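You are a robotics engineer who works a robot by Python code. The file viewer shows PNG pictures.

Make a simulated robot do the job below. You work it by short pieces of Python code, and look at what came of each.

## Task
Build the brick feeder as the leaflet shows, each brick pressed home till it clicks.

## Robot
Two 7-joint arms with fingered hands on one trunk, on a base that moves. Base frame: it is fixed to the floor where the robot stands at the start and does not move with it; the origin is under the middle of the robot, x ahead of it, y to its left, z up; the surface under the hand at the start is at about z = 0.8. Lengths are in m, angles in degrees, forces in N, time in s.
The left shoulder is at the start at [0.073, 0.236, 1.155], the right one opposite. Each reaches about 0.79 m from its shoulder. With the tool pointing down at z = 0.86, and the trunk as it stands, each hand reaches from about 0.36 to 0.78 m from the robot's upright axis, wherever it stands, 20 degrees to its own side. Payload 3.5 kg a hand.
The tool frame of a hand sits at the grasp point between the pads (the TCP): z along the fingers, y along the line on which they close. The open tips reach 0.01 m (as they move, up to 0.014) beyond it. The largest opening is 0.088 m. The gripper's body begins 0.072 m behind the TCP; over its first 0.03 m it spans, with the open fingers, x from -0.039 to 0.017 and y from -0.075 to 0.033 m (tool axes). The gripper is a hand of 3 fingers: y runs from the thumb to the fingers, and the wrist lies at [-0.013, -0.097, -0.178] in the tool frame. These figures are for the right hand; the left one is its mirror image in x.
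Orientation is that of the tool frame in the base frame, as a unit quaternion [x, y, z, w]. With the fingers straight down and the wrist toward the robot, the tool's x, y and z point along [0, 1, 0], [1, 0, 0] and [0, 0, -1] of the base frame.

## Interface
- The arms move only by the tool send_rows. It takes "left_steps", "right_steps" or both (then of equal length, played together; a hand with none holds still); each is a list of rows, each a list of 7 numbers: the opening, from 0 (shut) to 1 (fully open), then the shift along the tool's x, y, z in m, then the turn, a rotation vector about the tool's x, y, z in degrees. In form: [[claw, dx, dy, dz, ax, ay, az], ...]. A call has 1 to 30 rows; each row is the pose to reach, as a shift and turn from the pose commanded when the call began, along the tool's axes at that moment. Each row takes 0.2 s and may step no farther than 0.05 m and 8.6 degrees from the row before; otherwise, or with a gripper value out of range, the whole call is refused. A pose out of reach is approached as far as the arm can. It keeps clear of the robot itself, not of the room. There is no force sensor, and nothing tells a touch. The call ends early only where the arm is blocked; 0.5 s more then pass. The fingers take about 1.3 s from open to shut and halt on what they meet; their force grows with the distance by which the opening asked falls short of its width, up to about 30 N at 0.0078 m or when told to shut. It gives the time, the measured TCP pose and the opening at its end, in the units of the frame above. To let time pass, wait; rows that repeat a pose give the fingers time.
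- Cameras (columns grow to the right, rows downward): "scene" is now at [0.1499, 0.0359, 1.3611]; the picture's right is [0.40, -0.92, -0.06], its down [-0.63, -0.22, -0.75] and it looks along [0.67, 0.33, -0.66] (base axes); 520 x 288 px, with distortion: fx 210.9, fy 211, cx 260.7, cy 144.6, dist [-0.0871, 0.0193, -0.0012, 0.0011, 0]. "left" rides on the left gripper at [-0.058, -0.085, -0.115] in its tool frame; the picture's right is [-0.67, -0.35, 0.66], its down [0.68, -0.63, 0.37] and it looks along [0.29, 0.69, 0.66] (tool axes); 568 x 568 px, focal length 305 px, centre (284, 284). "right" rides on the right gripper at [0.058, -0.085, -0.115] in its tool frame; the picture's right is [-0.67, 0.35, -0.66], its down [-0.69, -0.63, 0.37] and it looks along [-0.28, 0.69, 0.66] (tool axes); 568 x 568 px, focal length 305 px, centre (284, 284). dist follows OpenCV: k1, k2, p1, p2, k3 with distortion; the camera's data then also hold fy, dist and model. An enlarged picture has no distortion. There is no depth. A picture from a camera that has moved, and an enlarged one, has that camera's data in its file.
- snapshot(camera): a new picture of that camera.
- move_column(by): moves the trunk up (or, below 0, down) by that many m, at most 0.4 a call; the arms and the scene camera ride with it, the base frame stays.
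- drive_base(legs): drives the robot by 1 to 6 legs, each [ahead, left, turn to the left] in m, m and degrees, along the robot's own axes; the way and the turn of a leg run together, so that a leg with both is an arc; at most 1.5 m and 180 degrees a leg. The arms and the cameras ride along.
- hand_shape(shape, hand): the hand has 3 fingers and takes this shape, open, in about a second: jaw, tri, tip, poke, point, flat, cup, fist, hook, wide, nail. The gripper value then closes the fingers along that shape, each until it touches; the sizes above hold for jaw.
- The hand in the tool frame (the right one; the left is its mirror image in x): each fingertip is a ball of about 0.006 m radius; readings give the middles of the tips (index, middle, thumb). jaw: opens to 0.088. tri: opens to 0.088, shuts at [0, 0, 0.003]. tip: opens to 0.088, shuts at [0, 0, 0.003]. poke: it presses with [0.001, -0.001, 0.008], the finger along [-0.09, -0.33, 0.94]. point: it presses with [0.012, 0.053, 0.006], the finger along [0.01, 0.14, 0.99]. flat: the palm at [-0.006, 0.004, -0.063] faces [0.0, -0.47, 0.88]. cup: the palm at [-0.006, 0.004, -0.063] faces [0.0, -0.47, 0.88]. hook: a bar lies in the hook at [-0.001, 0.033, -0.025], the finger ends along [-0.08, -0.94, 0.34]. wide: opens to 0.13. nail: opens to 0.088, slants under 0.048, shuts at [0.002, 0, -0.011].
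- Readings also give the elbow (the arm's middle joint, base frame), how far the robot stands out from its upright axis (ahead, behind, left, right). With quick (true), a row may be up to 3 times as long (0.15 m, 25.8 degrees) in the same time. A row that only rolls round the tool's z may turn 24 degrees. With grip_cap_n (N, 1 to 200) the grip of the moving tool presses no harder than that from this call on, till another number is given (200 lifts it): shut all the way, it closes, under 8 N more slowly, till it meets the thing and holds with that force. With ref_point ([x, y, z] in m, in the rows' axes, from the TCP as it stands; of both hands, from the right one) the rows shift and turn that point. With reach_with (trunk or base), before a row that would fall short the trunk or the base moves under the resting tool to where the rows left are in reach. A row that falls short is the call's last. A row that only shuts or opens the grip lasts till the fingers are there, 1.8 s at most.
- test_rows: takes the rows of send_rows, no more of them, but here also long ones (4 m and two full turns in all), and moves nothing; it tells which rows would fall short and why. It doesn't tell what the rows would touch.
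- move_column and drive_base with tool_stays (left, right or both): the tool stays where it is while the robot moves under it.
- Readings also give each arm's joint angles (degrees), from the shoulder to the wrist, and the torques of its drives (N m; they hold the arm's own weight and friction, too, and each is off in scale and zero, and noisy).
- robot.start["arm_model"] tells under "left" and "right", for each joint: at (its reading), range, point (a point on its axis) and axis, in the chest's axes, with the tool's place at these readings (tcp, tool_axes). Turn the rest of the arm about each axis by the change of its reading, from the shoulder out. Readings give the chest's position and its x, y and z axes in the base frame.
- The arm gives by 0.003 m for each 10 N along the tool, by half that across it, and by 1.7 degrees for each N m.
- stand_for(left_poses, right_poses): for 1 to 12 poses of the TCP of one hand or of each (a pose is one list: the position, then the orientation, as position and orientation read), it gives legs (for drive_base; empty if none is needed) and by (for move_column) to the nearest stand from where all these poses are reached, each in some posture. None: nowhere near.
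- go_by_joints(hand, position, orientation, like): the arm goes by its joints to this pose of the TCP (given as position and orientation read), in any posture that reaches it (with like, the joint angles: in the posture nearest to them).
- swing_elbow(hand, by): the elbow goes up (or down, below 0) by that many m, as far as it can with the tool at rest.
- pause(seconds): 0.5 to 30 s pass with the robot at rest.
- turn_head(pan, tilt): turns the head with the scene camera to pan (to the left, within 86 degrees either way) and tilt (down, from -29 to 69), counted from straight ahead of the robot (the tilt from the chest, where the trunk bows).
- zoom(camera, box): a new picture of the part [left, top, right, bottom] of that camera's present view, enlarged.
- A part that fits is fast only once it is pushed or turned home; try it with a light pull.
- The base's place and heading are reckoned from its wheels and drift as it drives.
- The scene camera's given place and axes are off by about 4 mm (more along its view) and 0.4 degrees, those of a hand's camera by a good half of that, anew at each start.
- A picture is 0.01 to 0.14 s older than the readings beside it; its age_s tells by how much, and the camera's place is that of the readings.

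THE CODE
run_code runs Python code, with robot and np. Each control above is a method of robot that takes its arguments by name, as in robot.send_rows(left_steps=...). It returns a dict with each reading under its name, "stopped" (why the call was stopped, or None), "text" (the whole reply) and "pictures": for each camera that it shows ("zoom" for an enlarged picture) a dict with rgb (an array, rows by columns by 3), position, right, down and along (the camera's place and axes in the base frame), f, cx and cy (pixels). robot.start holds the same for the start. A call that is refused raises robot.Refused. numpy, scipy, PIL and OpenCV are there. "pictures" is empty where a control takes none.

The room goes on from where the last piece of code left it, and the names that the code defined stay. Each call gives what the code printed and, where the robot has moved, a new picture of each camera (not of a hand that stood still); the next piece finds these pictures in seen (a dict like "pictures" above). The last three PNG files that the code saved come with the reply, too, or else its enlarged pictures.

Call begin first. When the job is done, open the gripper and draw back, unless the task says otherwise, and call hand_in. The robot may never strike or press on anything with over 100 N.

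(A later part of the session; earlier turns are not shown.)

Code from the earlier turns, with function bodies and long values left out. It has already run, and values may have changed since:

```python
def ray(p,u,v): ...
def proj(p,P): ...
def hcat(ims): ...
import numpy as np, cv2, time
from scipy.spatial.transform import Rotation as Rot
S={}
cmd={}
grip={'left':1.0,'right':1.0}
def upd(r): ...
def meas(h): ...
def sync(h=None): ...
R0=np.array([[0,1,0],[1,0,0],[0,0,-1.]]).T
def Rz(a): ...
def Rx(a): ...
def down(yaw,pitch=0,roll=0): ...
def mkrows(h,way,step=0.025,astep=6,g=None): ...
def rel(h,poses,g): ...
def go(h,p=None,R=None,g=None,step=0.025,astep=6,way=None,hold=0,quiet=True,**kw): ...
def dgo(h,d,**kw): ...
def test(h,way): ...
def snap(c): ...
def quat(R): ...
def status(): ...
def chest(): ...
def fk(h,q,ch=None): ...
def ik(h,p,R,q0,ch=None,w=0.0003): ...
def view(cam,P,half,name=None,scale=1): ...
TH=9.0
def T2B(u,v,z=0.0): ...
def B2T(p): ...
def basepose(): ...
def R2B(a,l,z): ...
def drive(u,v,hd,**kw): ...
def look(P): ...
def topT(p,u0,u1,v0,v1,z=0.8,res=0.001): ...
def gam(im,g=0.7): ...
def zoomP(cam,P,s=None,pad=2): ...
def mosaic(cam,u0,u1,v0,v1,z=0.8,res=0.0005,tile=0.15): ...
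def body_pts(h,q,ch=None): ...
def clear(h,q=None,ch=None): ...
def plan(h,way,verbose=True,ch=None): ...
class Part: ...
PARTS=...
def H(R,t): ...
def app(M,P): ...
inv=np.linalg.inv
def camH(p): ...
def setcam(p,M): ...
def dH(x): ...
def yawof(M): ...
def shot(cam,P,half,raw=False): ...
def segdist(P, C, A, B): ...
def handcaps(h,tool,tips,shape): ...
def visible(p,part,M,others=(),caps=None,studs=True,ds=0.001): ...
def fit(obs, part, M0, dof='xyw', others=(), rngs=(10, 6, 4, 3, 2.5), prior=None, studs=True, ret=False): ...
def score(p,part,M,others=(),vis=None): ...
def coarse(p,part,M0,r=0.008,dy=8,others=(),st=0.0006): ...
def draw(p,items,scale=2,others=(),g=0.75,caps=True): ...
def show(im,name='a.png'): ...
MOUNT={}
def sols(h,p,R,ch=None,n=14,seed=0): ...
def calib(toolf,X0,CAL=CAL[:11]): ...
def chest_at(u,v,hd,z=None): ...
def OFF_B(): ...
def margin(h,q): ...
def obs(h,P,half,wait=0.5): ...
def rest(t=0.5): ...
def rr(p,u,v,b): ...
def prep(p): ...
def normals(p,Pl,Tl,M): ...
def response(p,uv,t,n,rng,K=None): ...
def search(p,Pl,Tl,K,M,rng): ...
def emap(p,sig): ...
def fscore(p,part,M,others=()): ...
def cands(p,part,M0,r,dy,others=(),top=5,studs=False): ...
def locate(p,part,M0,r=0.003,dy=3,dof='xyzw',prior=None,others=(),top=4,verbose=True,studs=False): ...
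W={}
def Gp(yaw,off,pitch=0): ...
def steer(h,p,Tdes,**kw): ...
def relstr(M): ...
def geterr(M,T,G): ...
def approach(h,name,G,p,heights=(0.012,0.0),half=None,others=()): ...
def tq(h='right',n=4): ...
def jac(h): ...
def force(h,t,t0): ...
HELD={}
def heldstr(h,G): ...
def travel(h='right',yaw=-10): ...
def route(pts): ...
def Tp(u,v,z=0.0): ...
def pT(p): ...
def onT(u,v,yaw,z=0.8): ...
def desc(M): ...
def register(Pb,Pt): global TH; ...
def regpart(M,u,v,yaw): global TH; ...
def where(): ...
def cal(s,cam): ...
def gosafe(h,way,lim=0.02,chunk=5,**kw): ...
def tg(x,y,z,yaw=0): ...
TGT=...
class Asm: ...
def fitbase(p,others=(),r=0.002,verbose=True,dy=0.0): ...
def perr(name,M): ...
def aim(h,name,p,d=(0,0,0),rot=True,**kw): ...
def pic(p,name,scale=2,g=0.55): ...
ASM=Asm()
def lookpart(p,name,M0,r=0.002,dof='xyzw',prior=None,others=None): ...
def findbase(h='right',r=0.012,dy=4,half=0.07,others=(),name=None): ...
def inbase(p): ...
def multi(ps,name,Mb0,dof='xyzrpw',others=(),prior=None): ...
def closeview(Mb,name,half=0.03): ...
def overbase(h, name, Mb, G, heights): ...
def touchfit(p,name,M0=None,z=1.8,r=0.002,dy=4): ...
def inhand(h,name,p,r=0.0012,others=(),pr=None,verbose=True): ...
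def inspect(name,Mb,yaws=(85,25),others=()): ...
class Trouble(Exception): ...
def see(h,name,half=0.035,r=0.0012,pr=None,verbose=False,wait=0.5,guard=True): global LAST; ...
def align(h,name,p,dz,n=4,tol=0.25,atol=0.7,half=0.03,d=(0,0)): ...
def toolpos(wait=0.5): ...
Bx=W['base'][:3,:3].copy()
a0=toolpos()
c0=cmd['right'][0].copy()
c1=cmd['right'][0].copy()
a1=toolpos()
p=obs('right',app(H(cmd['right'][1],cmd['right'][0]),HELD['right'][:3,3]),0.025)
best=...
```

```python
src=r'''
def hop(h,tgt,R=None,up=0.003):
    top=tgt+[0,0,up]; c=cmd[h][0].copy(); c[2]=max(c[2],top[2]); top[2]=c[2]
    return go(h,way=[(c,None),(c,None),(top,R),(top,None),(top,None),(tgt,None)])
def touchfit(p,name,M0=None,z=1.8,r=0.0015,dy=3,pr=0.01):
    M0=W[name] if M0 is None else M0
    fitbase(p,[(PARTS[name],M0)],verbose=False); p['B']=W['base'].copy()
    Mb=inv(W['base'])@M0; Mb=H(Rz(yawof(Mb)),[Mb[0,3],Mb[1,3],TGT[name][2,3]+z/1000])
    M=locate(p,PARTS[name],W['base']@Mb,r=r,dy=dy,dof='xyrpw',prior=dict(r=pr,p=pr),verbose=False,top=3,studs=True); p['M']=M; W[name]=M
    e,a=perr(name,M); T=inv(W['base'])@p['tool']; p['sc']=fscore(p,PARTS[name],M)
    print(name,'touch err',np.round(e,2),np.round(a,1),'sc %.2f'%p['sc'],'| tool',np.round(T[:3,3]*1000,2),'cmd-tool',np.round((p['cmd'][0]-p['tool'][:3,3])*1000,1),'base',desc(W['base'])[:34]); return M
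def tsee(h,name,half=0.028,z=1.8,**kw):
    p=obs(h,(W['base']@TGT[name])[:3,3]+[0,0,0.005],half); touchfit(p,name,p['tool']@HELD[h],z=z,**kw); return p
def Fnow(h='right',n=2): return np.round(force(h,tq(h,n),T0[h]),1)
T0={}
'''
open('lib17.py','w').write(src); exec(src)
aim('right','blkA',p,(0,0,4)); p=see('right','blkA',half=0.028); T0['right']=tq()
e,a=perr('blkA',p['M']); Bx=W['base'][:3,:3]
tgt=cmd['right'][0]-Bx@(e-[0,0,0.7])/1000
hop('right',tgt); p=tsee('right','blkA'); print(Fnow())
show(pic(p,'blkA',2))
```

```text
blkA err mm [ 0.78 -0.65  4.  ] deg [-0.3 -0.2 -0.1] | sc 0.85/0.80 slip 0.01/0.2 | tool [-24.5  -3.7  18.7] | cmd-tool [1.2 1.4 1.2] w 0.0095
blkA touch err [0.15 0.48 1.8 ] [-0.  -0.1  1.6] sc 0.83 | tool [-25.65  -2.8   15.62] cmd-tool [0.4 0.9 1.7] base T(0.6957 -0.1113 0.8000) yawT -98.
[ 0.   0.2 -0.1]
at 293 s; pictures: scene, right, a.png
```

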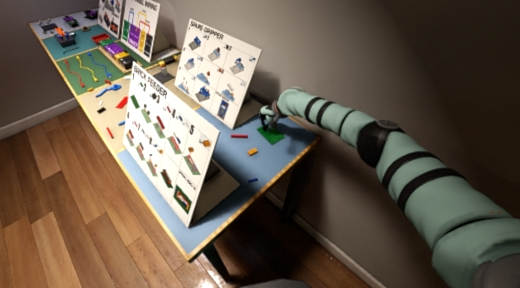

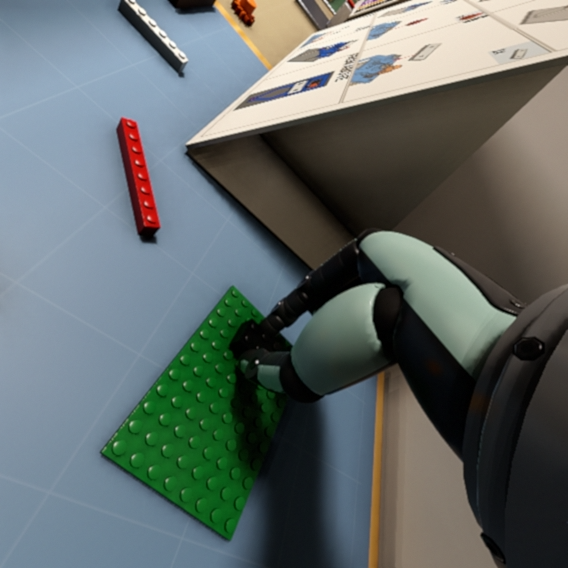

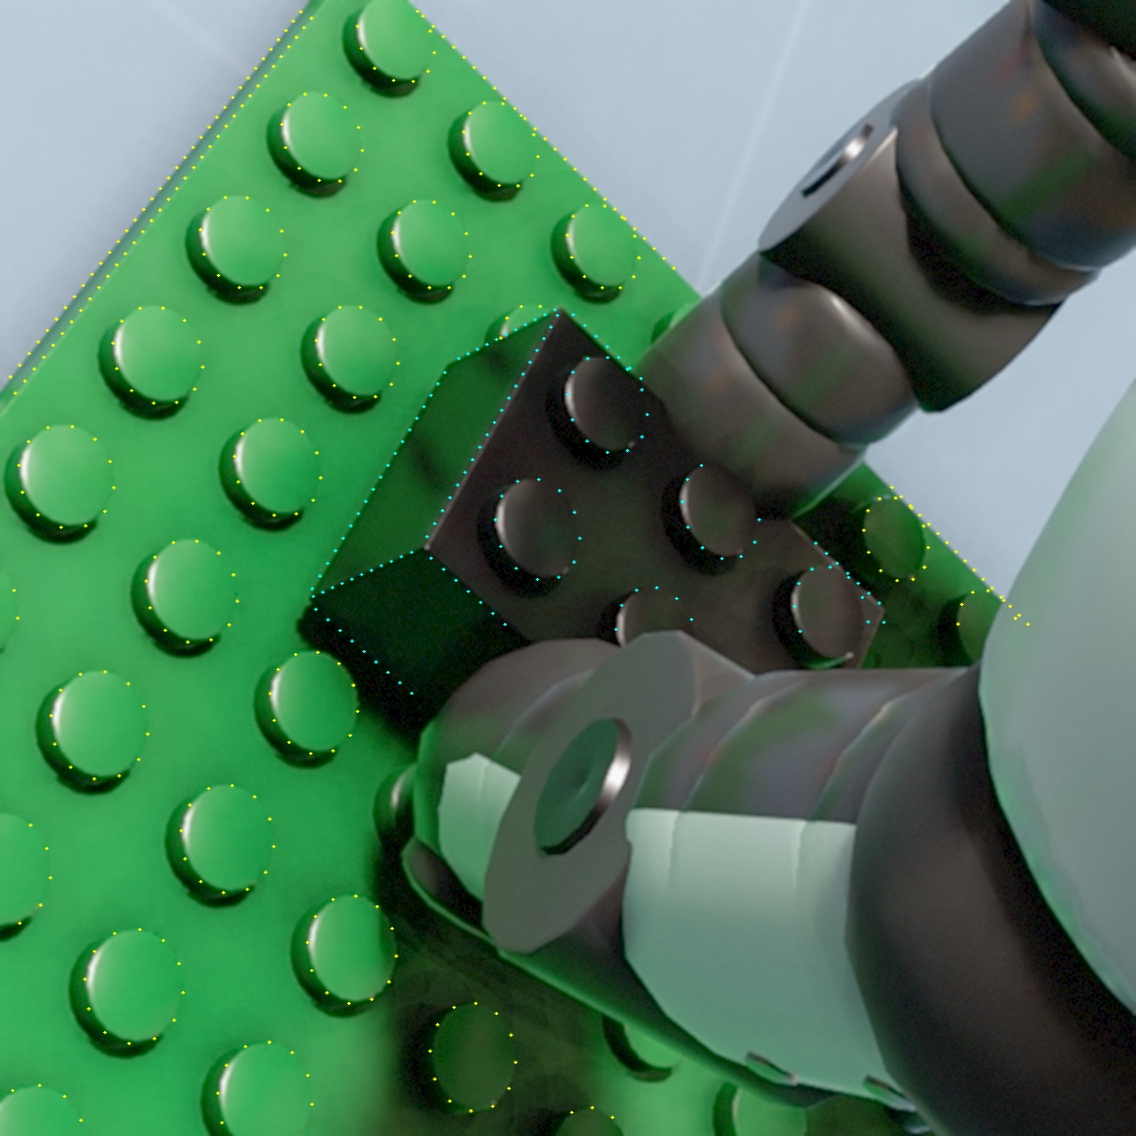

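```python
src=r'''
def tabclear(h,q,ch=None):
    best=(9,'')
    for P,r,nm in body_pts(h,q,ch):
        u,v,z=pT(P); d=np.linalg.norm([max(0.22-u,0),max(-0.256-v,0),max(z-0.8,0,0.76-z)])-r
        if d<best[0]: best=(round(float(d),3),nm)
    return best
def armdist(qL,qR,ch=None):
    A=body_pts('left',qL,ch); B=body_pts('right',qR,ch)
    PA=np.array([a[0] for a in A]); PB=np.array([b[0] for b in B])
    return float((np.linalg.norm(PA[:,None]-PB[None],axis=2)-np.array([a[1] for a in A])[:,None]-np.array([b[1] for b in B])[None]).min())
def trunkdist(h,q,ch=None):
    cp,cR=ch if ch is not None else chest()
    return min(np.linalg.norm((P-cp)[:2])-r-0.15 for P,r,nm in body_pts(h,q,ch) if nm not in('upper',))
'''
open('lib18.py','w').write(src); exec(src)
ML=MOUNT['left'].copy(); tgtp=W['base'][:3,3]+[0,0,0.015]
qR1=np.array(S['right_joint angles']); qR2,_=ik('right',tgtp+[0,0,0.01],down(TH-8),qR1)
rs=np.random.RandomState(1); out=[]; t=time.time(); qL=np.array(S['left_joint angles'])
while time.time()-t<50:
    cp=Tp(rs.uniform(0.36,0.58),rs.uniform(-0.40,-0.22),rs.uniform(0.85,0.93))
    d=tgtp-cp; az=np.degrees(np.arctan2(d[1],d[0]))
    R=down(az+rs.uniform(-50,30),rs.uniform(-75,-10),rs.uniform(-50,50))
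    pos=cp-R@ML[:3,3]; dc=(R@ML[:3,:3]).T@d; u,v=284+305*dc[:2]/dc[2]
    if dc[2]<0 or not(70<u<500 and 70<v<500) or not(v<185 or u>385 or (u>330 and v<250)): continue
    q,e=ik('left',pos,R,qL)
    if e>0.003: continue
    c=min([x[0] for x in clear('left',q).values()]+[0.15]); m=min(c,tabclear('left',q)[0]+0.01,armdist(q,qR1),armdist(q,qR2),trunkdist('left',q))
    out.append((m,margin('left',q),pT(cp),np.degrees(np.arctan2(-d[2],np.hypot(d[0],d[1]))),np.linalg.norm(d),q,pos,R,(round(u),round(v))))
print(len(out))
for o in sorted([o for o in out if o[1]>8],key=lambda o:-o[0])[:10]: print(round(o[0],3),round(o[1]),np.round(o[2],3),round(o[3]),round(o[4],3),np.round(o[5]),np.round(pT(o[6]),3),o[8])
show(np.zeros((8,8,3),np.uint8))
```

```text
113
0.04 38 [ 0.426 -0.374  0.922] 16 0.392 [  70.   17.  -87.  106.   51. -116.  124.] [ 0.456 -0.245  0.842] (286, 158)
0.037 37 [ 0.401 -0.338  0.882] 10 0.378 [ 38.  20. -71. 107. -23. -89.  98.] [ 0.461 -0.196  0.883] (449, 237)
0.036 35 [ 0.389 -0.349  0.914] 14 0.4 [ 38.  25. -70. 109. 106.  62. -97.] [ 0.493 -0.235  0.915] (394, 387)
0.036 22 [ 0.376 -0.325  0.852] 6 0.386 [  35.   22.  -71.  108.  101.   83. -150.] [ 0.448 -0.191  0.881] (433, 211)
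0.033 18 [ 0.488 -0.354  0.902] 15 0.332 [  64.    6.  -86.   91.   39. -146.  149.] [ 0.484 -0.201  0.885] (492, 166)
0.032 34 [ 0.448 -0.35   0.858] 7 0.346 [ 39.  11. -71.  93. -45. -77.  89.] [ 0.523 -0.222  0.902] (471, 323)
0.032 26 [ 0.495 -0.332  0.852] 7 0.301 [  73.    3. -100.   80.   31. -133.  136.] [ 0.516 -0.182  0.881] (469, 183)
0.032 13 [ 0.545 -0.388  0.896] 14 0.325 [  42.  -10.  -67.   69.  -24. -102.  144.] [ 0.563 -0.24   0.855] (410, 293)
0.031 13 [ 0.462 -0.334  0.897] 14 0.333 [  94.   10. -116.   96.  151.  108.  -91.] [ 0.519 -0.193  0.871] (399, 250)
0.031 37 [ 0.468 -0.292  0.851] 7 0.293 [  57.   14.  -84.   86.    1. -113.  119.] [ 0.492 -0.14   0.865] (488, 139)
at 293 s; pictures: a.png
```

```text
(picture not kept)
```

```python
o=sorted([o for o in out if o[1]>8],key=lambda o:-o[0])[0]
LVp=pT(o[6])+[0.0,-0.01,0.02]; LVR=Rz(-TH)@o[7]
print(Rot.from_matrix(LVR@R0.T).as_euler('ZYX',degrees=True))
rest(); sync('left')
def planL(way):
    q=np.array(S['left_joint angles']); qR=np.array(S['right_joint angles']); rec=[]
    for p_,R_ in mkrows('left',way,0.04,15):
        q,e=ik('left',p_,R_,q); c=min([x[0] for x in clear('left',q).values()]+[0.15])
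        rec.append((e,c,tabclear('left',q)[0],armdist(q,qR),trunkdist('left',q),margin('left',q)))
    rec=np.array(rec); print('ikerr %.3f leaf %.3f table %.3f arm %.3f trunk %.3f margin %.0f'%(rec[:,0].max(),*rec[:,1:].min(0)),np.round(q)); return rec
wl=[(Tp(0.36,-0.29,1.2),down(TH+40)),(Tp(0.45,-0.31,1.10),Rz(TH)@LVR),(Tp(0.45,-0.30,0.92),None),(Tp(*LVp),None)]
planL(wl); print(test('left',wl))
show(np.zeros((8,8,3),np.uint8))
```

```text
[ 37.6148 -11.6419  13.6604]
ikerr 0.000 leaf 0.074 table 0.058 arm 0.063 trunk 0.005 margin 6 [ 101.   13. -109.  108.   67. -101.  146.]
every row is in reach
left fingertips at the last pose, as now bent (base frame): [[0.501, -0.147, 0.86], [0.492, -0.136, 0.86], [0.457, -0.183, 0.861]]
at 293 s; pictures: scene, a.png
```

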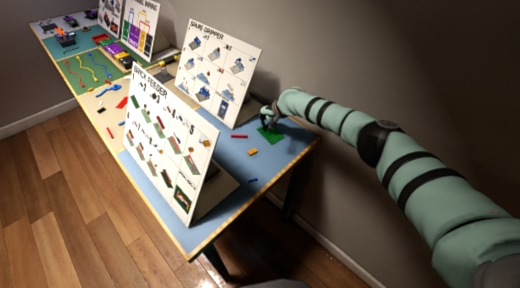

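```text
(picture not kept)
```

```python
src=r'''
def goL(way,lim=0.02):
    rec=planL(way)
    if rec[:,1:4].min()<lim: print('planL too close'); return False
    poses=mkrows('left',way,0.025,6)
    while poses:
        ch=poses[:5]; poses=poses[5:]
        if not go('left',way=ch,step=0.03,astep=7): return False
        q=np.array(S['left_joint angles']); c=min([x[0] for x in clear('left',q).values()]+[0.15]); m=(c,tabclear('left',q)[0],armdist(q,np.array(S['right_joint angles'])))
        if min(m)<lim: print('HALT',m); return False
    print('left arrived',S['left_joint angles'],np.round(m,3)); return True
'''
open('lib19.py','w').write(src); exec(src)
upd(robot.hand_shape(shape='fist',hand='left')); rest(); sync('left'); grip['left']=0.0
goL(wl)
pl=obs('left',W['base'][:3,3]+[0,0,0.008],0.06)
Bl=locate(pl,ASM,W['base'],r=0.01,dy=1,prior=dict(z=0.004),top=4,others=[(PARTS['blkA'],W['blkA'])])
show(draw(pl,[(ASM,Bl,(255,255,0))],2,g=0.6))
```

```text
ikerr 0.000 leaf 0.074 table 0.058 arm 0.063 trunk 0.005 margin 6 [ 101.   13. -109.  108.   67. -101.  146.]
left arrived [98.8, 14.0, -107.1, 110.3, 66.9, -105.3, 146.2] [0.074 0.062 0.125]
asm T(0.6951 -0.1137 0.8027) yawT -95.86 pitch 0.00 roll 0.00 {'n': 1341, 'inl': 1115, 'rms': 0.61, 'sig': array([0.32, 0.43, 0.2 , 0.1 ])} [0.82, 0.82, 0.82, 0.82]
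at 305 s; pictures: scene, left, a.png
```

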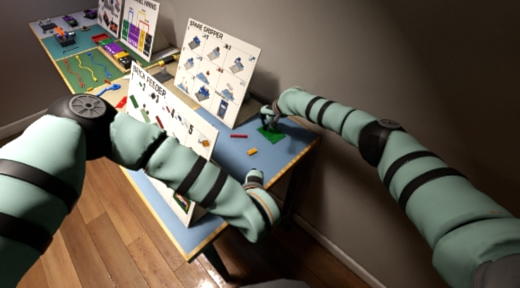

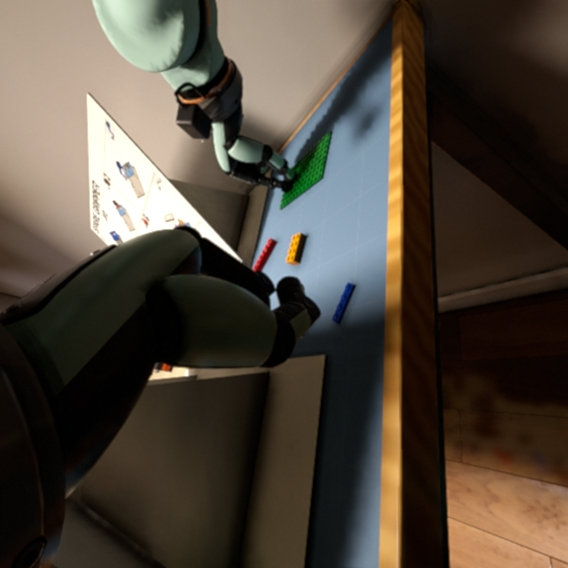

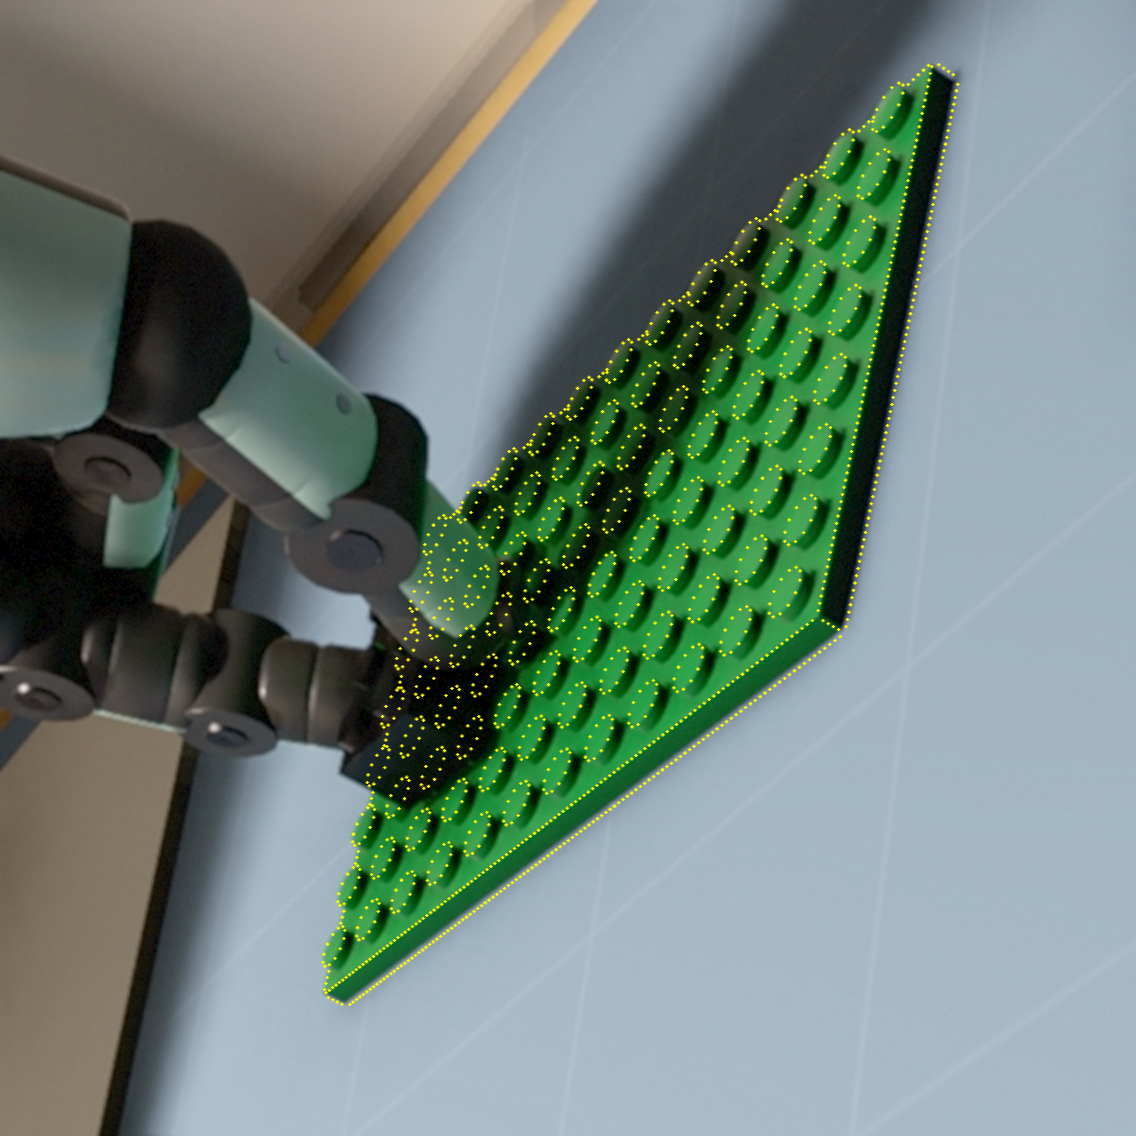

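```python
src=r'''
def upright(p,im,scale=1):
    P=np.array(p['position'])+ray(p,284,284)[1]*0.3; a=proj(p,P+[0,0,0.01])[0]-proj(p,P)[0]; ang=np.degrees(np.arctan2(a[1],a[0]))+90
    Hh,Wd=im.shape[:2]; return cv2.warpAffine(im,cv2.getRotationMatrix2D((Wd/2,Hh/2),ang,1),(Wd,Hh),flags=cv2.INTER_CUBIC)
LB={}
def leftview(pr,name,M,ctr=None,r=0.002):
    # left picture registered on the assembly
    Bl=LB['d']@pr['B'] if 'd' in LB else pr['B']
    c=app(Bl,TGT[name][:3,3]*[0.6,0.6,1]+[0,0,0.003]) if ctr is None else ctr
    pl=shot('left',c,0.05); X=Bl@inv(pr['B'])
    pl['xcaps']=[(app(X,A),app(X,B),r_) for A,B,r_ in handcaps('right',pr['tool'],pr['tips'],pr['shape'])]
    o=[(PARTS[name],X@M)] if M is not None else []
    Bl=locate(pl,ASM,Bl,r=r,dy=0,prior=dict(z=0.002),top=2,others=o,verbose=False,studs=True); pl['B']=Bl; pl['sb']=fscore(pl,ASM,Bl,o); LB['d']=Bl@inv(pr['B'])
    return pl
def inbase(p):
    Bi=inv(p['B']); q=setcam(p,Bi@camH(p))
    if 'tool' in p: q['tool']=Bi@p['tool']
    if 'xcaps' in p: q['xcaps']=[(app(Bi,A),app(Bi,B),r) for A,B,r in p['xcaps']]
    return q
def stereo(name,M0=None,half=0.03,zs=(0,),held=True,r=0.0015,pr=0.05,quiet=False):
    h='right'; part=PARTS[name]
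    ctr=(W['base']@TGT[name])[:3,3]+[0,0,0.005]
    p=obs(h,ctr,half); M0=p['tool']@HELD[h] if M0 is None else M0
    fitbase(p,[(part,M0)],verbose=False); p['B']=W['base'].copy(); pl=leftview(p,name,M0)
    qs=[inbase(p),inbase(pl)]; Mb=inv(p['B'])@M0
    Mb=locate(qs[0],part,Mb,r=r,dy=2,dof='xyw',prior={},verbose=False,top=2,studs=True)
    d=Mb[:3,3]-qs[0]['position']; d/=-d[2]; best=None
    cs=[H(Mb[:3,:3],Mb[:3,3]+d*t/1000) for t in np.arange(-2.5,2.6,0.25)]
    ss=np.array([fscore(qs[1],part,c) for c in cs])
    for i in np.argsort(-ss)[:2]:
        Mi,info=fit(qs,part,cs[i],'xyzrpw',[],rngs=(2.5,2,2),prior=dict(r=pr,p=pr)); s=[fscore(q,part,Mi) for q in qs]
        if best is None or sum(s)>best[0]: best=(sum(s),Mi,s,info)
    Mb=best[1]; M=p['B']@Mb; p['M']=M; W[name]=M; p['qs']=qs; p['Mb']=Mb; p['sc']=best[2]; e,a=perr(name,M)
    if held: HELD[h]=inv(p['tool'])@M
    if not quiet: print(name,'stereo',np.round(e,2),np.round(a,1),'sc',np.round(best[2],2),'lb %.2f'%pl['sb'],'| tool',np.round(qs[0]['tool'][:3,3]*1000,1),'cmd-tool',np.round((p['cmd'][0]-p['tool'][:3,3])*1000,1),'base',desc(W['base'])[:36],'w',p['w'])
    return p
def spic(p,name,scale=1.5,g=0.55,lines=True):
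    ims=[]
    for q in p['qs']:
        im=draw(q,[(PARTS[name],p['Mb'])] if lines else [],scale,g=g); ims.append(upright(q,im) if q['cam']=='left' else im)
    return hcat(ims)
'''
open('lib20.py','w').write(src); exec(src)
p=obs('right',W['blkA'][:3,3],0.05); W['base']=locate(p,ASM,W['base'],r=0.005,dy=3,prior=dict(z=0.001),top=4,others=[(PARTS['blkA'],W['blkA'])])
LB['d']=Bl@inv(W['base']); print(relstr(inv(W['base'])@Bl))
p=stereo('blkA'); print(Fnow())
show(spic(p,'blkA'))
```

```text
asm T(0.6979 -0.1124 0.8005) yawT -95.97 pitch 0.00 roll 0.00 {'n': 712, 'inl': 647, 'rms': 0.63, 'sig': array([0.05, 0.09, 0.14, 0.07])} [0.81, 0.81, 0.81, 0.48]
mm [ 1.58 -2.65  2.21] deg [0.  0.  0.1]
blkA stereo [-0.02  0.19  1.37] [ 0.6 -0.6 -0.2] sc [0.84 0.71] lb 0.83 | tool [-25.8  -3.   15.5] cmd-tool [-0.7  1.7  1.4] base T(0.6979 -0.1124 0.8004) yawT -96.00 w 0.0107
[-0.  -0.1 -0.1]
at 307 s; pictures: scene, a.png
```

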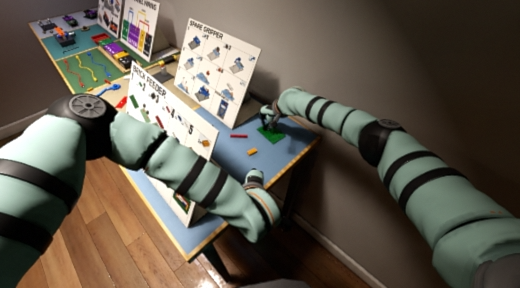

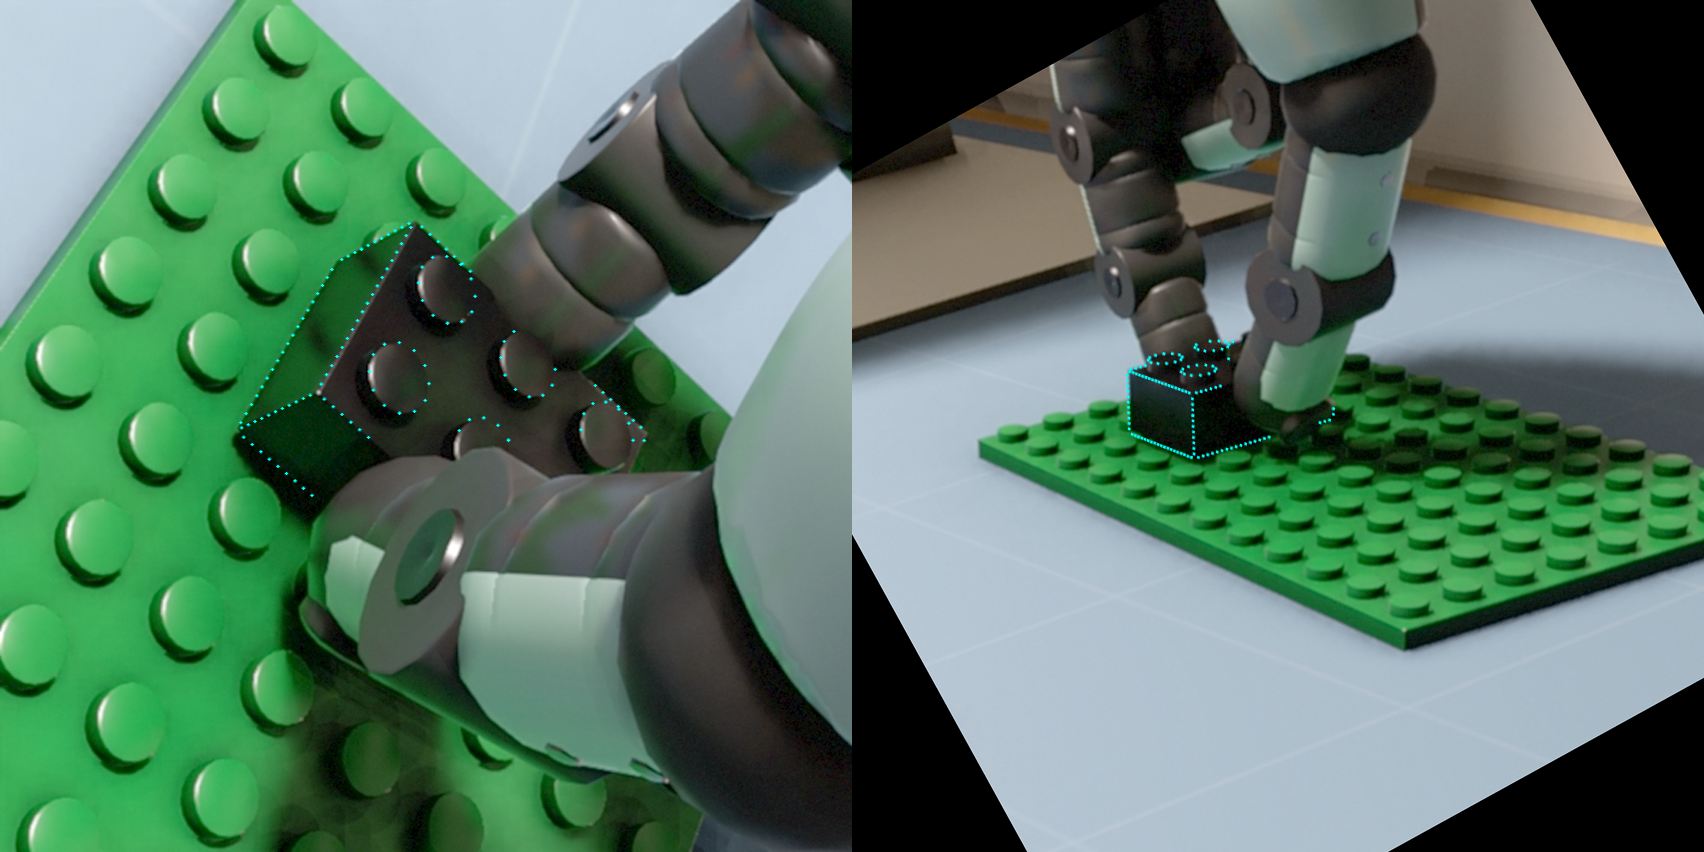

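```python
for i in range(4):
    dgo('right',[0,0,-0.0015]); p=stereo('blkA'); print('   F',Fnow())
    if perr('blkA',p['M'])[0][2]<0.25: break
show(spic(p,'blkA'))
```

```text
blkA stereo [0.02 0.18 1.41] [ 0.6 -0.6 -0.2] sc [0.84 0.72] lb 0.84 | tool [-25.8  -2.9  15.1] cmd-tool [-0.8  1.7  0.3] base T(0.6979 -0.1124 0.8004) yawT -96.05 w 0.0107
   F [ 0.2 -0.3 -2.5]
blkA stereo [-0.    0.2   1.35] [ 0.4 -0.5 -0.2] sc [0.84 0.73] lb 0.83 | tool [-25.8  -2.8  14.7] cmd-tool [-0.6  1.9 -1.1] base T(0.6976 -0.1126 0.8007) yawT -96.16 w 0.0108
   F [ 0.6 -0.5 -4.3]
blkA stereo [-0.06  0.23  1.27] [ 0.6 -0.6 -0.2] sc [0.84 0.75] lb 0.84 | tool [-26.   -2.8  14.4] cmd-tool [-0.7  0.8 -1.8] base T(0.6977 -0.1117 0.8002) yawT -96.17 w 0.0108
   F [ 0.5  0.2 -8.6]
right at [0.6877 0.0443 0.8154] err mm [0.2 0.  4.1] deg [ 0.04  0.1  -0.  ] w 0.0104 elbow [0.67, -0.3274, 1.0788]
blkA stereo [-0.01  0.21  1.3 ] [ 0.5 -0.6 -0.2] sc [0.83 0.73] lb 0.83 | tool [-26.1  -3.   14.4] cmd-tool [-0.4  0.6 -3.2] base T(0.6977 -0.1116 0.8001) yawT -96.18 w 0.0104
   F [ -0.3   0.8 -10.9]
at 315 s; pictures: scene, a.png
```

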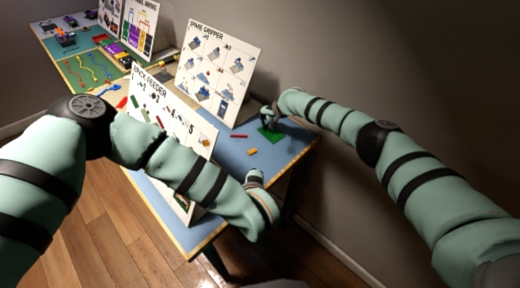

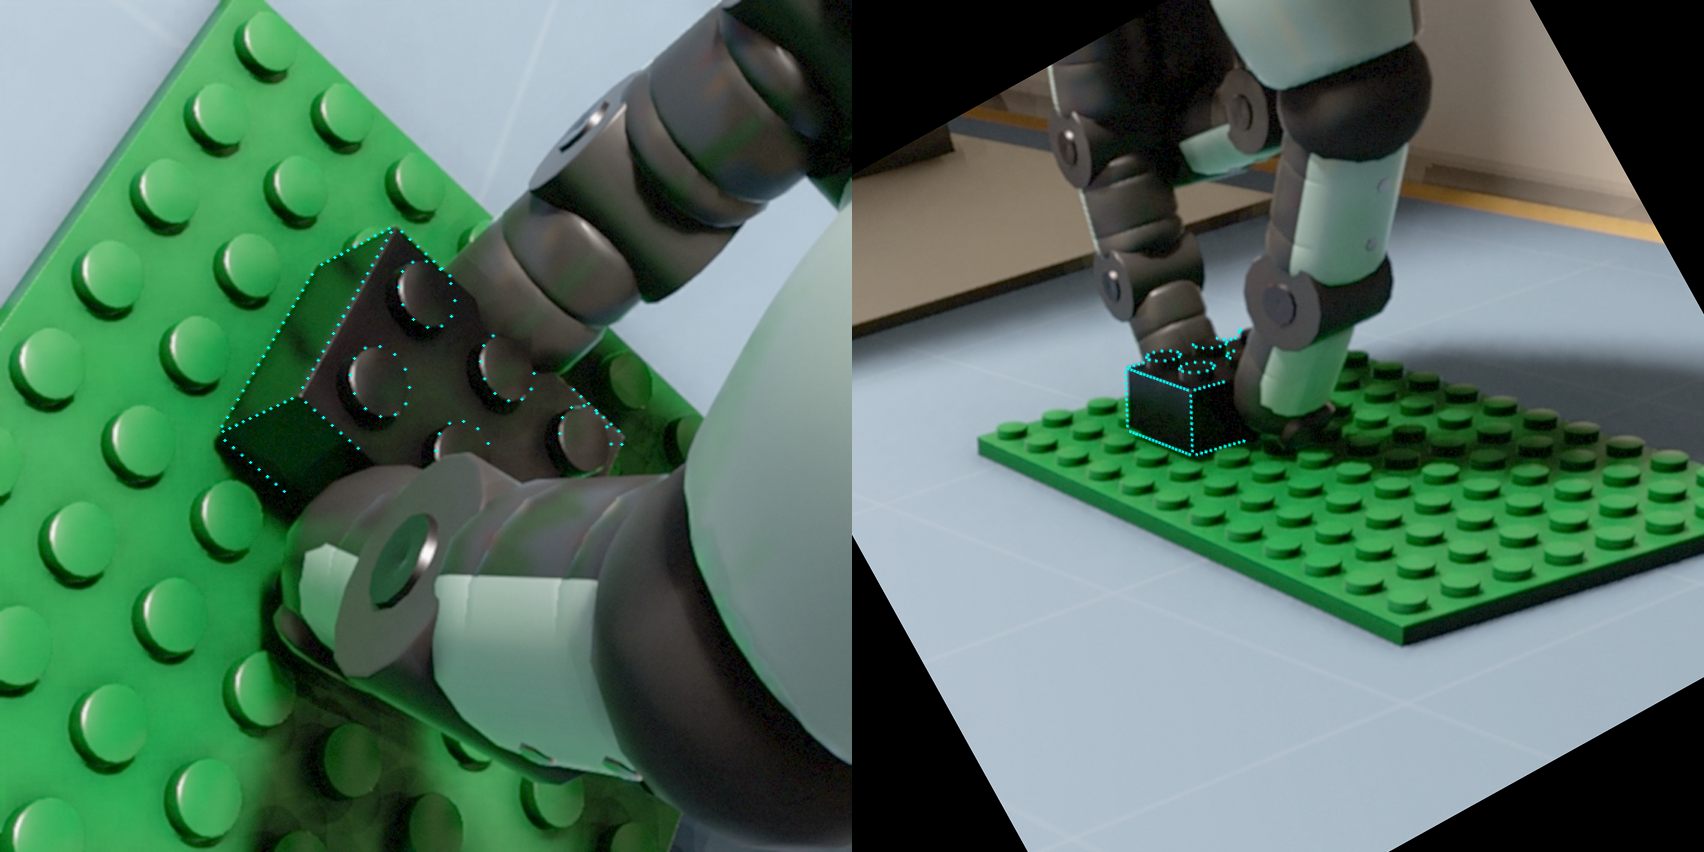

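```python
dgo('right',[0,0,0.0042]); p=stereo('blkA'); print(Fnow())
go('right',g=0.27,hold=1)
dgo('right',[0,0,0.025],step=0.008)
p=stereo('blkA',M0=W['blkA'],held=False,r=0.003)
upd(robot.hand_shape(shape='poke',hand='right')); grip['right']=1.0; rest(); print(S['right_fingertips'],S['right_grip_width'],meas('right')[0]-cmd['right'][0])
p=stereo('blkA',M0=W['blkA'],held=False)
show(spic(p,'blkA'))
```

```text
blkA stereo [-0.03  0.2   1.28] [ 0.2 -0.5 -0.1] sc [0.86 0.73] lb 0.84 | tool [-25.7  -3.1  14.7] cmd-tool [-1.   0.8  0.2] base T(0.6984 -0.1115 0.8005) yawT -96.02 w 0.0104
[ 0.6  0.1 -3.6]
blkA stereo [0.02 0.14 1.2 ] [ 0.  -1.1 -0.4] sc [0.79 0.77] lb 0.84 | tool [-28.5  -5.3  38.5] cmd-tool [0.6 0.6 1.9] base T(0.6986 -0.1141 0.8001) yawT -96.39 w 0.0272
[[0.0026, 0.0003, 0.0015], [-0.0084, -0.0024, -0.0389], [0.0054, -0.0017, -0.0353]] 0.0003 [-0.001  0.    -0.002]
blkA stereo [0.04 0.12 1.17] [-0.  -1.1 -0.4] sc [0.85 0.76] lb 0.84 | tool [-28.5  -5.4  38.4] cmd-tool [0.7 0.6 2. ] base T(0.6986 -0.1141 0.8002) yawT -96.33 w 0.0003
at 324 s; pictures: scene, right, a.png
```

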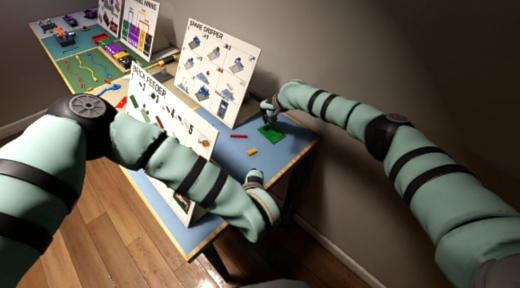

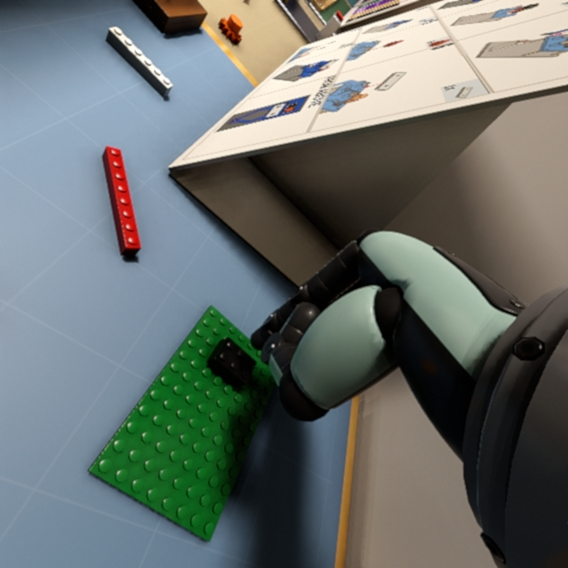

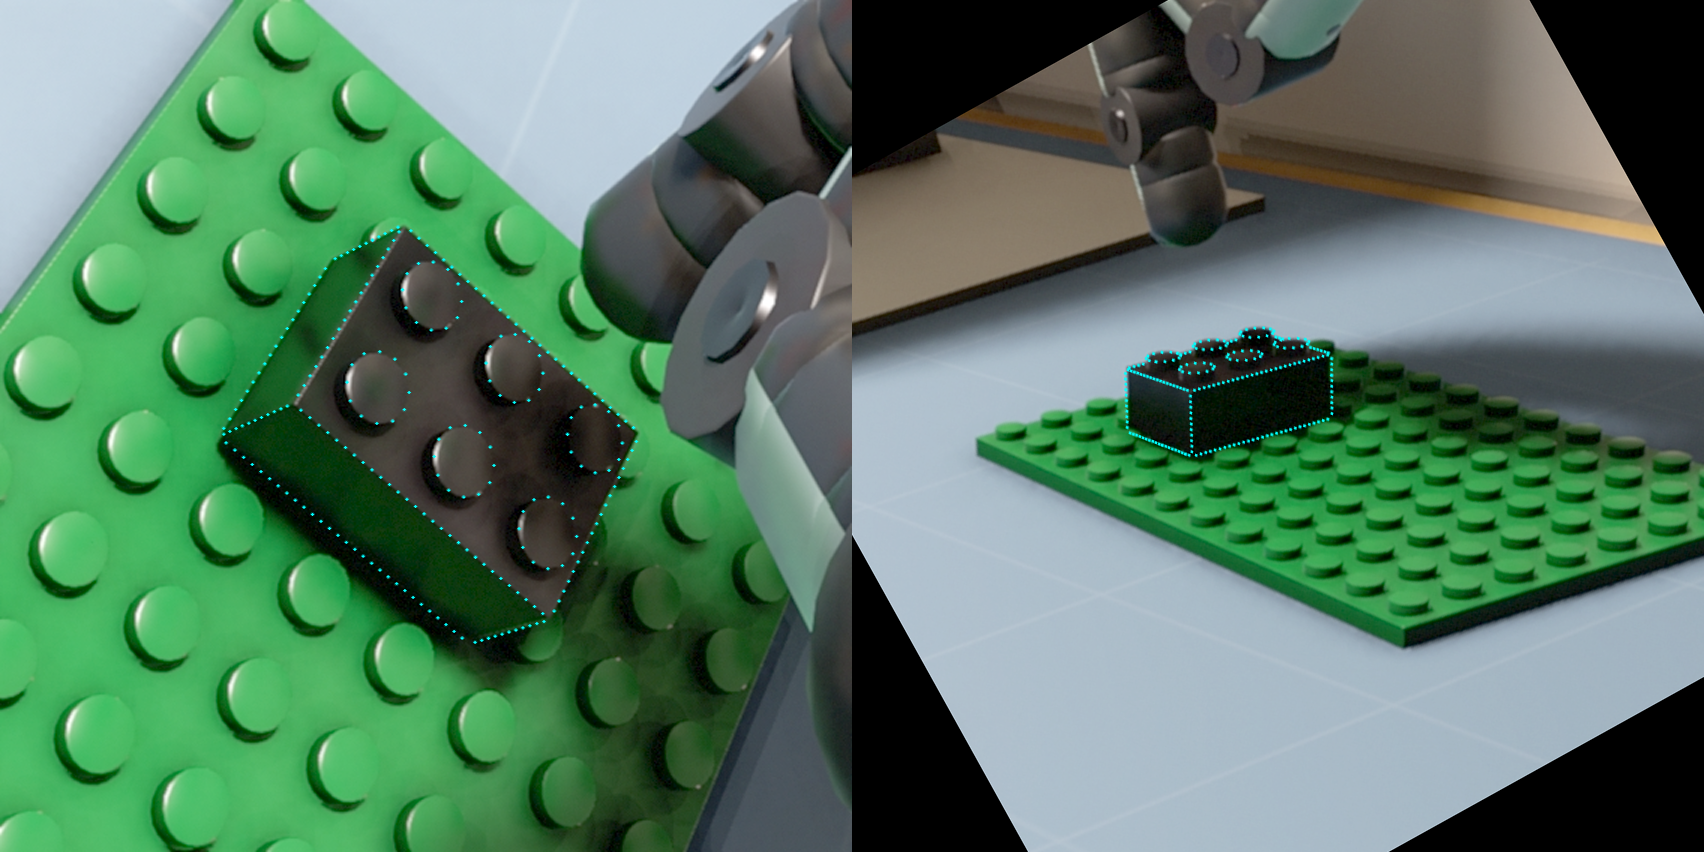

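```python
src=r'''
POKE=np.array([0.002,0.0,0.002])
def toolB(p): return inv(p['B'])@p['tool']
def fingerto(p,xyz,R=None,**kw):
    # put the poke ball's middle at xyz (mm, baseplate axes)
    T=p['tool'].copy()
    if R is not None: T[:3,:3]=R
    T[:3,3]=app(p['B'],np.array(xyz)/1000.)-T[:3,:3]@POKE
    kw.setdefault('step',0.01); return steer('right',p,T,**kw)
def ballB(p): return app(toolB(p),p['tips'][0])*1000
'''
open('lib21.py','w').write(src); exec(src)
fingerto(p,(-24,-4,25)); p=stereo('blkA',M0=W['blkA'],held=False); print(ballB(p),app(toolB(p),POKE)*1000); T0['right']=tq()
fingerto(p,(-24,-4,20.5)); p=stereo('blkA',M0=W['blkA'],held=False); print(ballB(p),Fnow())
for i in range(5):
    dgo('right',[0,0,-0.003]); p=stereo('blkA',M0=W['blkA'],held=False); F=Fnow(); print('   ball',np.round(ballB(p),1),p['tips'][0],'F',F)
    if perr('blkA',p['M'])[0][2]<0.3 or F[2]<-40: break
show(spic(p,'blkA'))
```

```text
blkA stereo [0.07 0.16 1.22] [ 0.1 -0.8 -0.4] sc [0.72 0.72] lb 0.84 | tool [-23.2  -1.6  27.9] cmd-tool [-0.2  1.   0.6] base T(0.6991 -0.1138 0.8007) yawT -96.36 w 0.0003
[-22.8242  -3.4946  26.2558] [-23.2321  -3.5921  25.8632]
blkA stereo [0.02 0.17 1.22] [ 0.  -0.9 -0.4] sc [0.72 0.69] lb 0.84 | tool [-21.9  -2.7  22.9] cmd-tool [0.6 1.8 0. ] base T(0.6990 -0.1125 0.8008) yawT -96.40 w 0.0003
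[-23.4709  -4.9238  21.421 ] [ 0.1  0.8 -1.5]
blkA stereo [0.   0.19 1.16] [ 0.2 -1.1 -0.4] sc [0.74 0.69] lb 0.83 | tool [-24.3  -2.3  21.9] cmd-tool [-0.   0.6 -1.6] base T(0.6993 -0.1137 0.8005) yawT -96.32 w 0.0003
   ball [-22.8  -5.2  19.8] [ 0.0028 -0.0016  0.002 ] F [-0.1  0.5 -2. ]
right at [0.6888 0.0402 0.8205] err mm [-1.9 -0.5  2.7] deg [-0.08  0.32  0.23] w 0.0003 elbow [0.6803, -0.336, 1.0809]
blkA stereo [ 2.26  0.59 -0.69] [ 0.1 -1.7  1.7] sc [0.41 0.45] lb 0.72 | tool [-21.1  -2.3  20.6] cmd-tool [ 0.9  0.9 -3. ] base T(0.6987 -0.1107 0.8002) yawT -96.25 w 0.0003
   ball [-15.9  -5.5  19.6] [ 0.0031 -0.0053  0.0008] F [-0.1  3.6 -9.7]
at 334 s; pictures: scene, right, a.png
```

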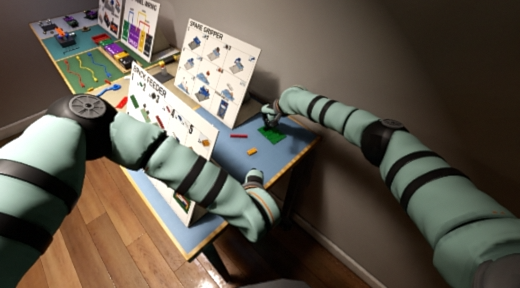

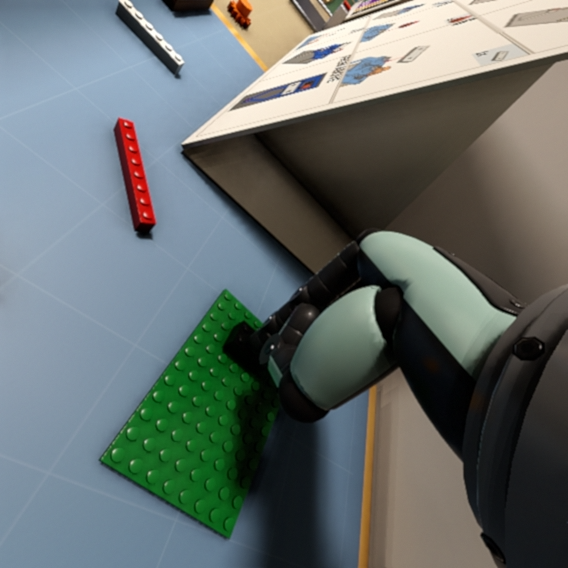

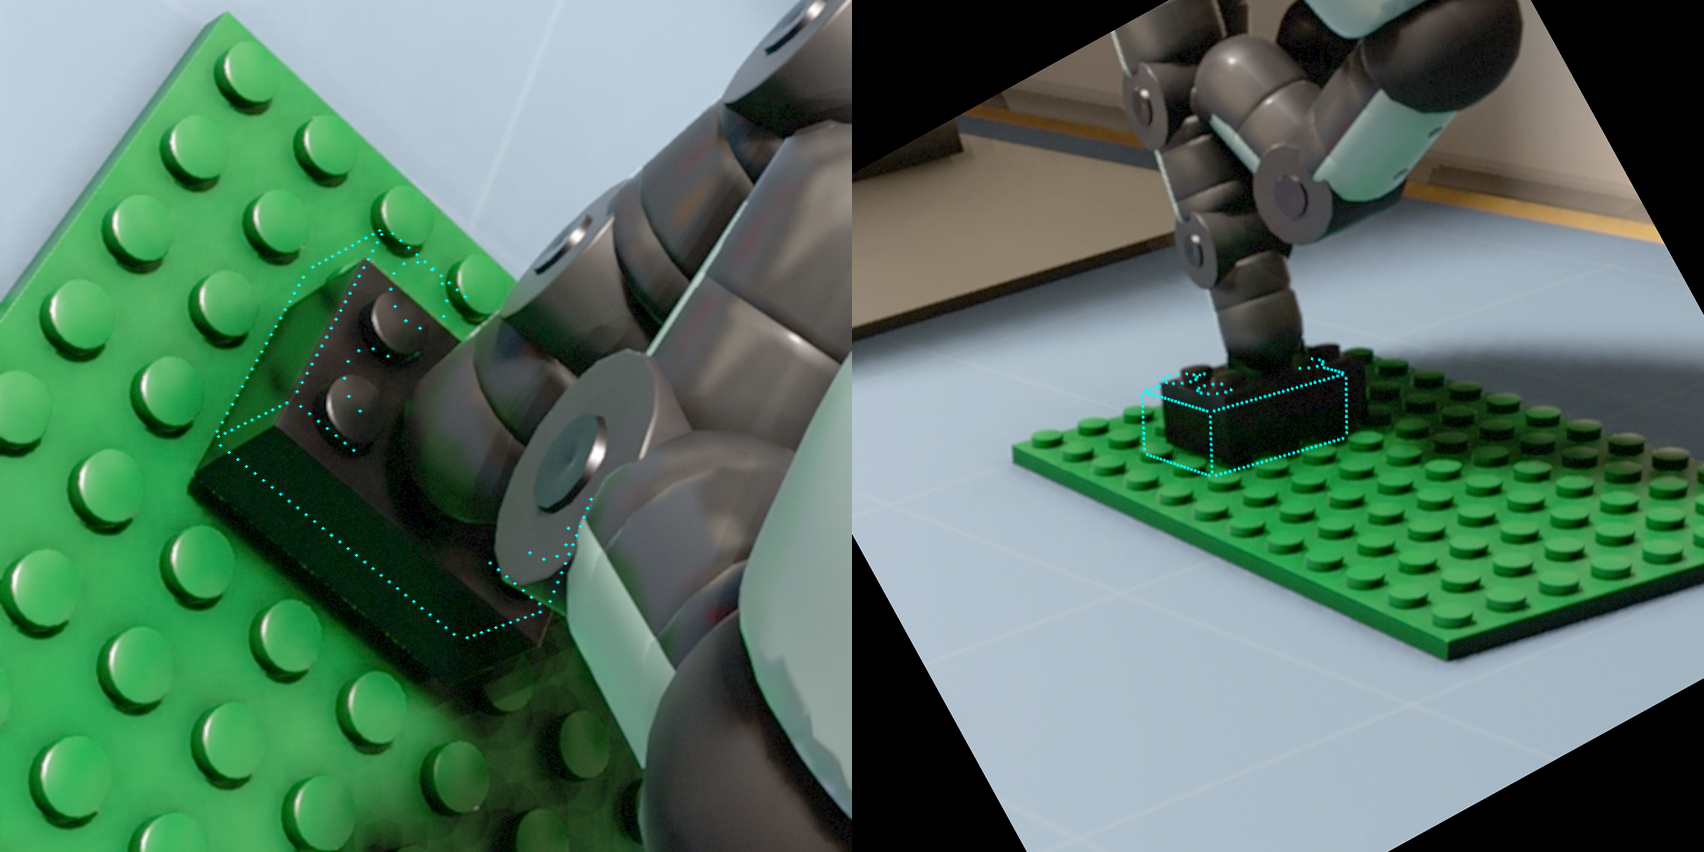

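```python
p=obs('right',W['blkA'][:3,3],0.06); W['base']=locate(p,ASM,W['base'],r=0.01,dy=3,prior=dict(z=0.001),top=5,others=[(PARTS['blkA'],W['blkA'])])
p=stereo('blkA',M0=W['base']@tg(0,0,0.8)@TGT['blkA'],held=False); print(ballB(p),Fnow())
show(spic(p,'blkA',1))
```

```text
asm T(0.6987 -0.1142 0.8006) yawT -96.04 pitch 0.00 roll 0.00 {'n': 978, 'inl': 824, 'rms': 0.61, 'sig': array([0.05, 0.08, 0.14, 0.07])} [0.74, 0.74, 0.46, 0.74, 0.45]
blkA stereo [ 0.75 -0.2   1.02] [-0.1  0.   0.2] sc [0.47 0.62] lb 0.83 | tool [-20.9  -3.4  22.3] cmd-tool [ 1.   2.1 -5.1] base T(0.6996 -0.1118 0.8005) yawT -95.88 w 0.0003
[-24.0827  -4.4351  19.6803] [ -0.4  -0.1 -11.1]
at 336 s; pictures: scene, a.png
```

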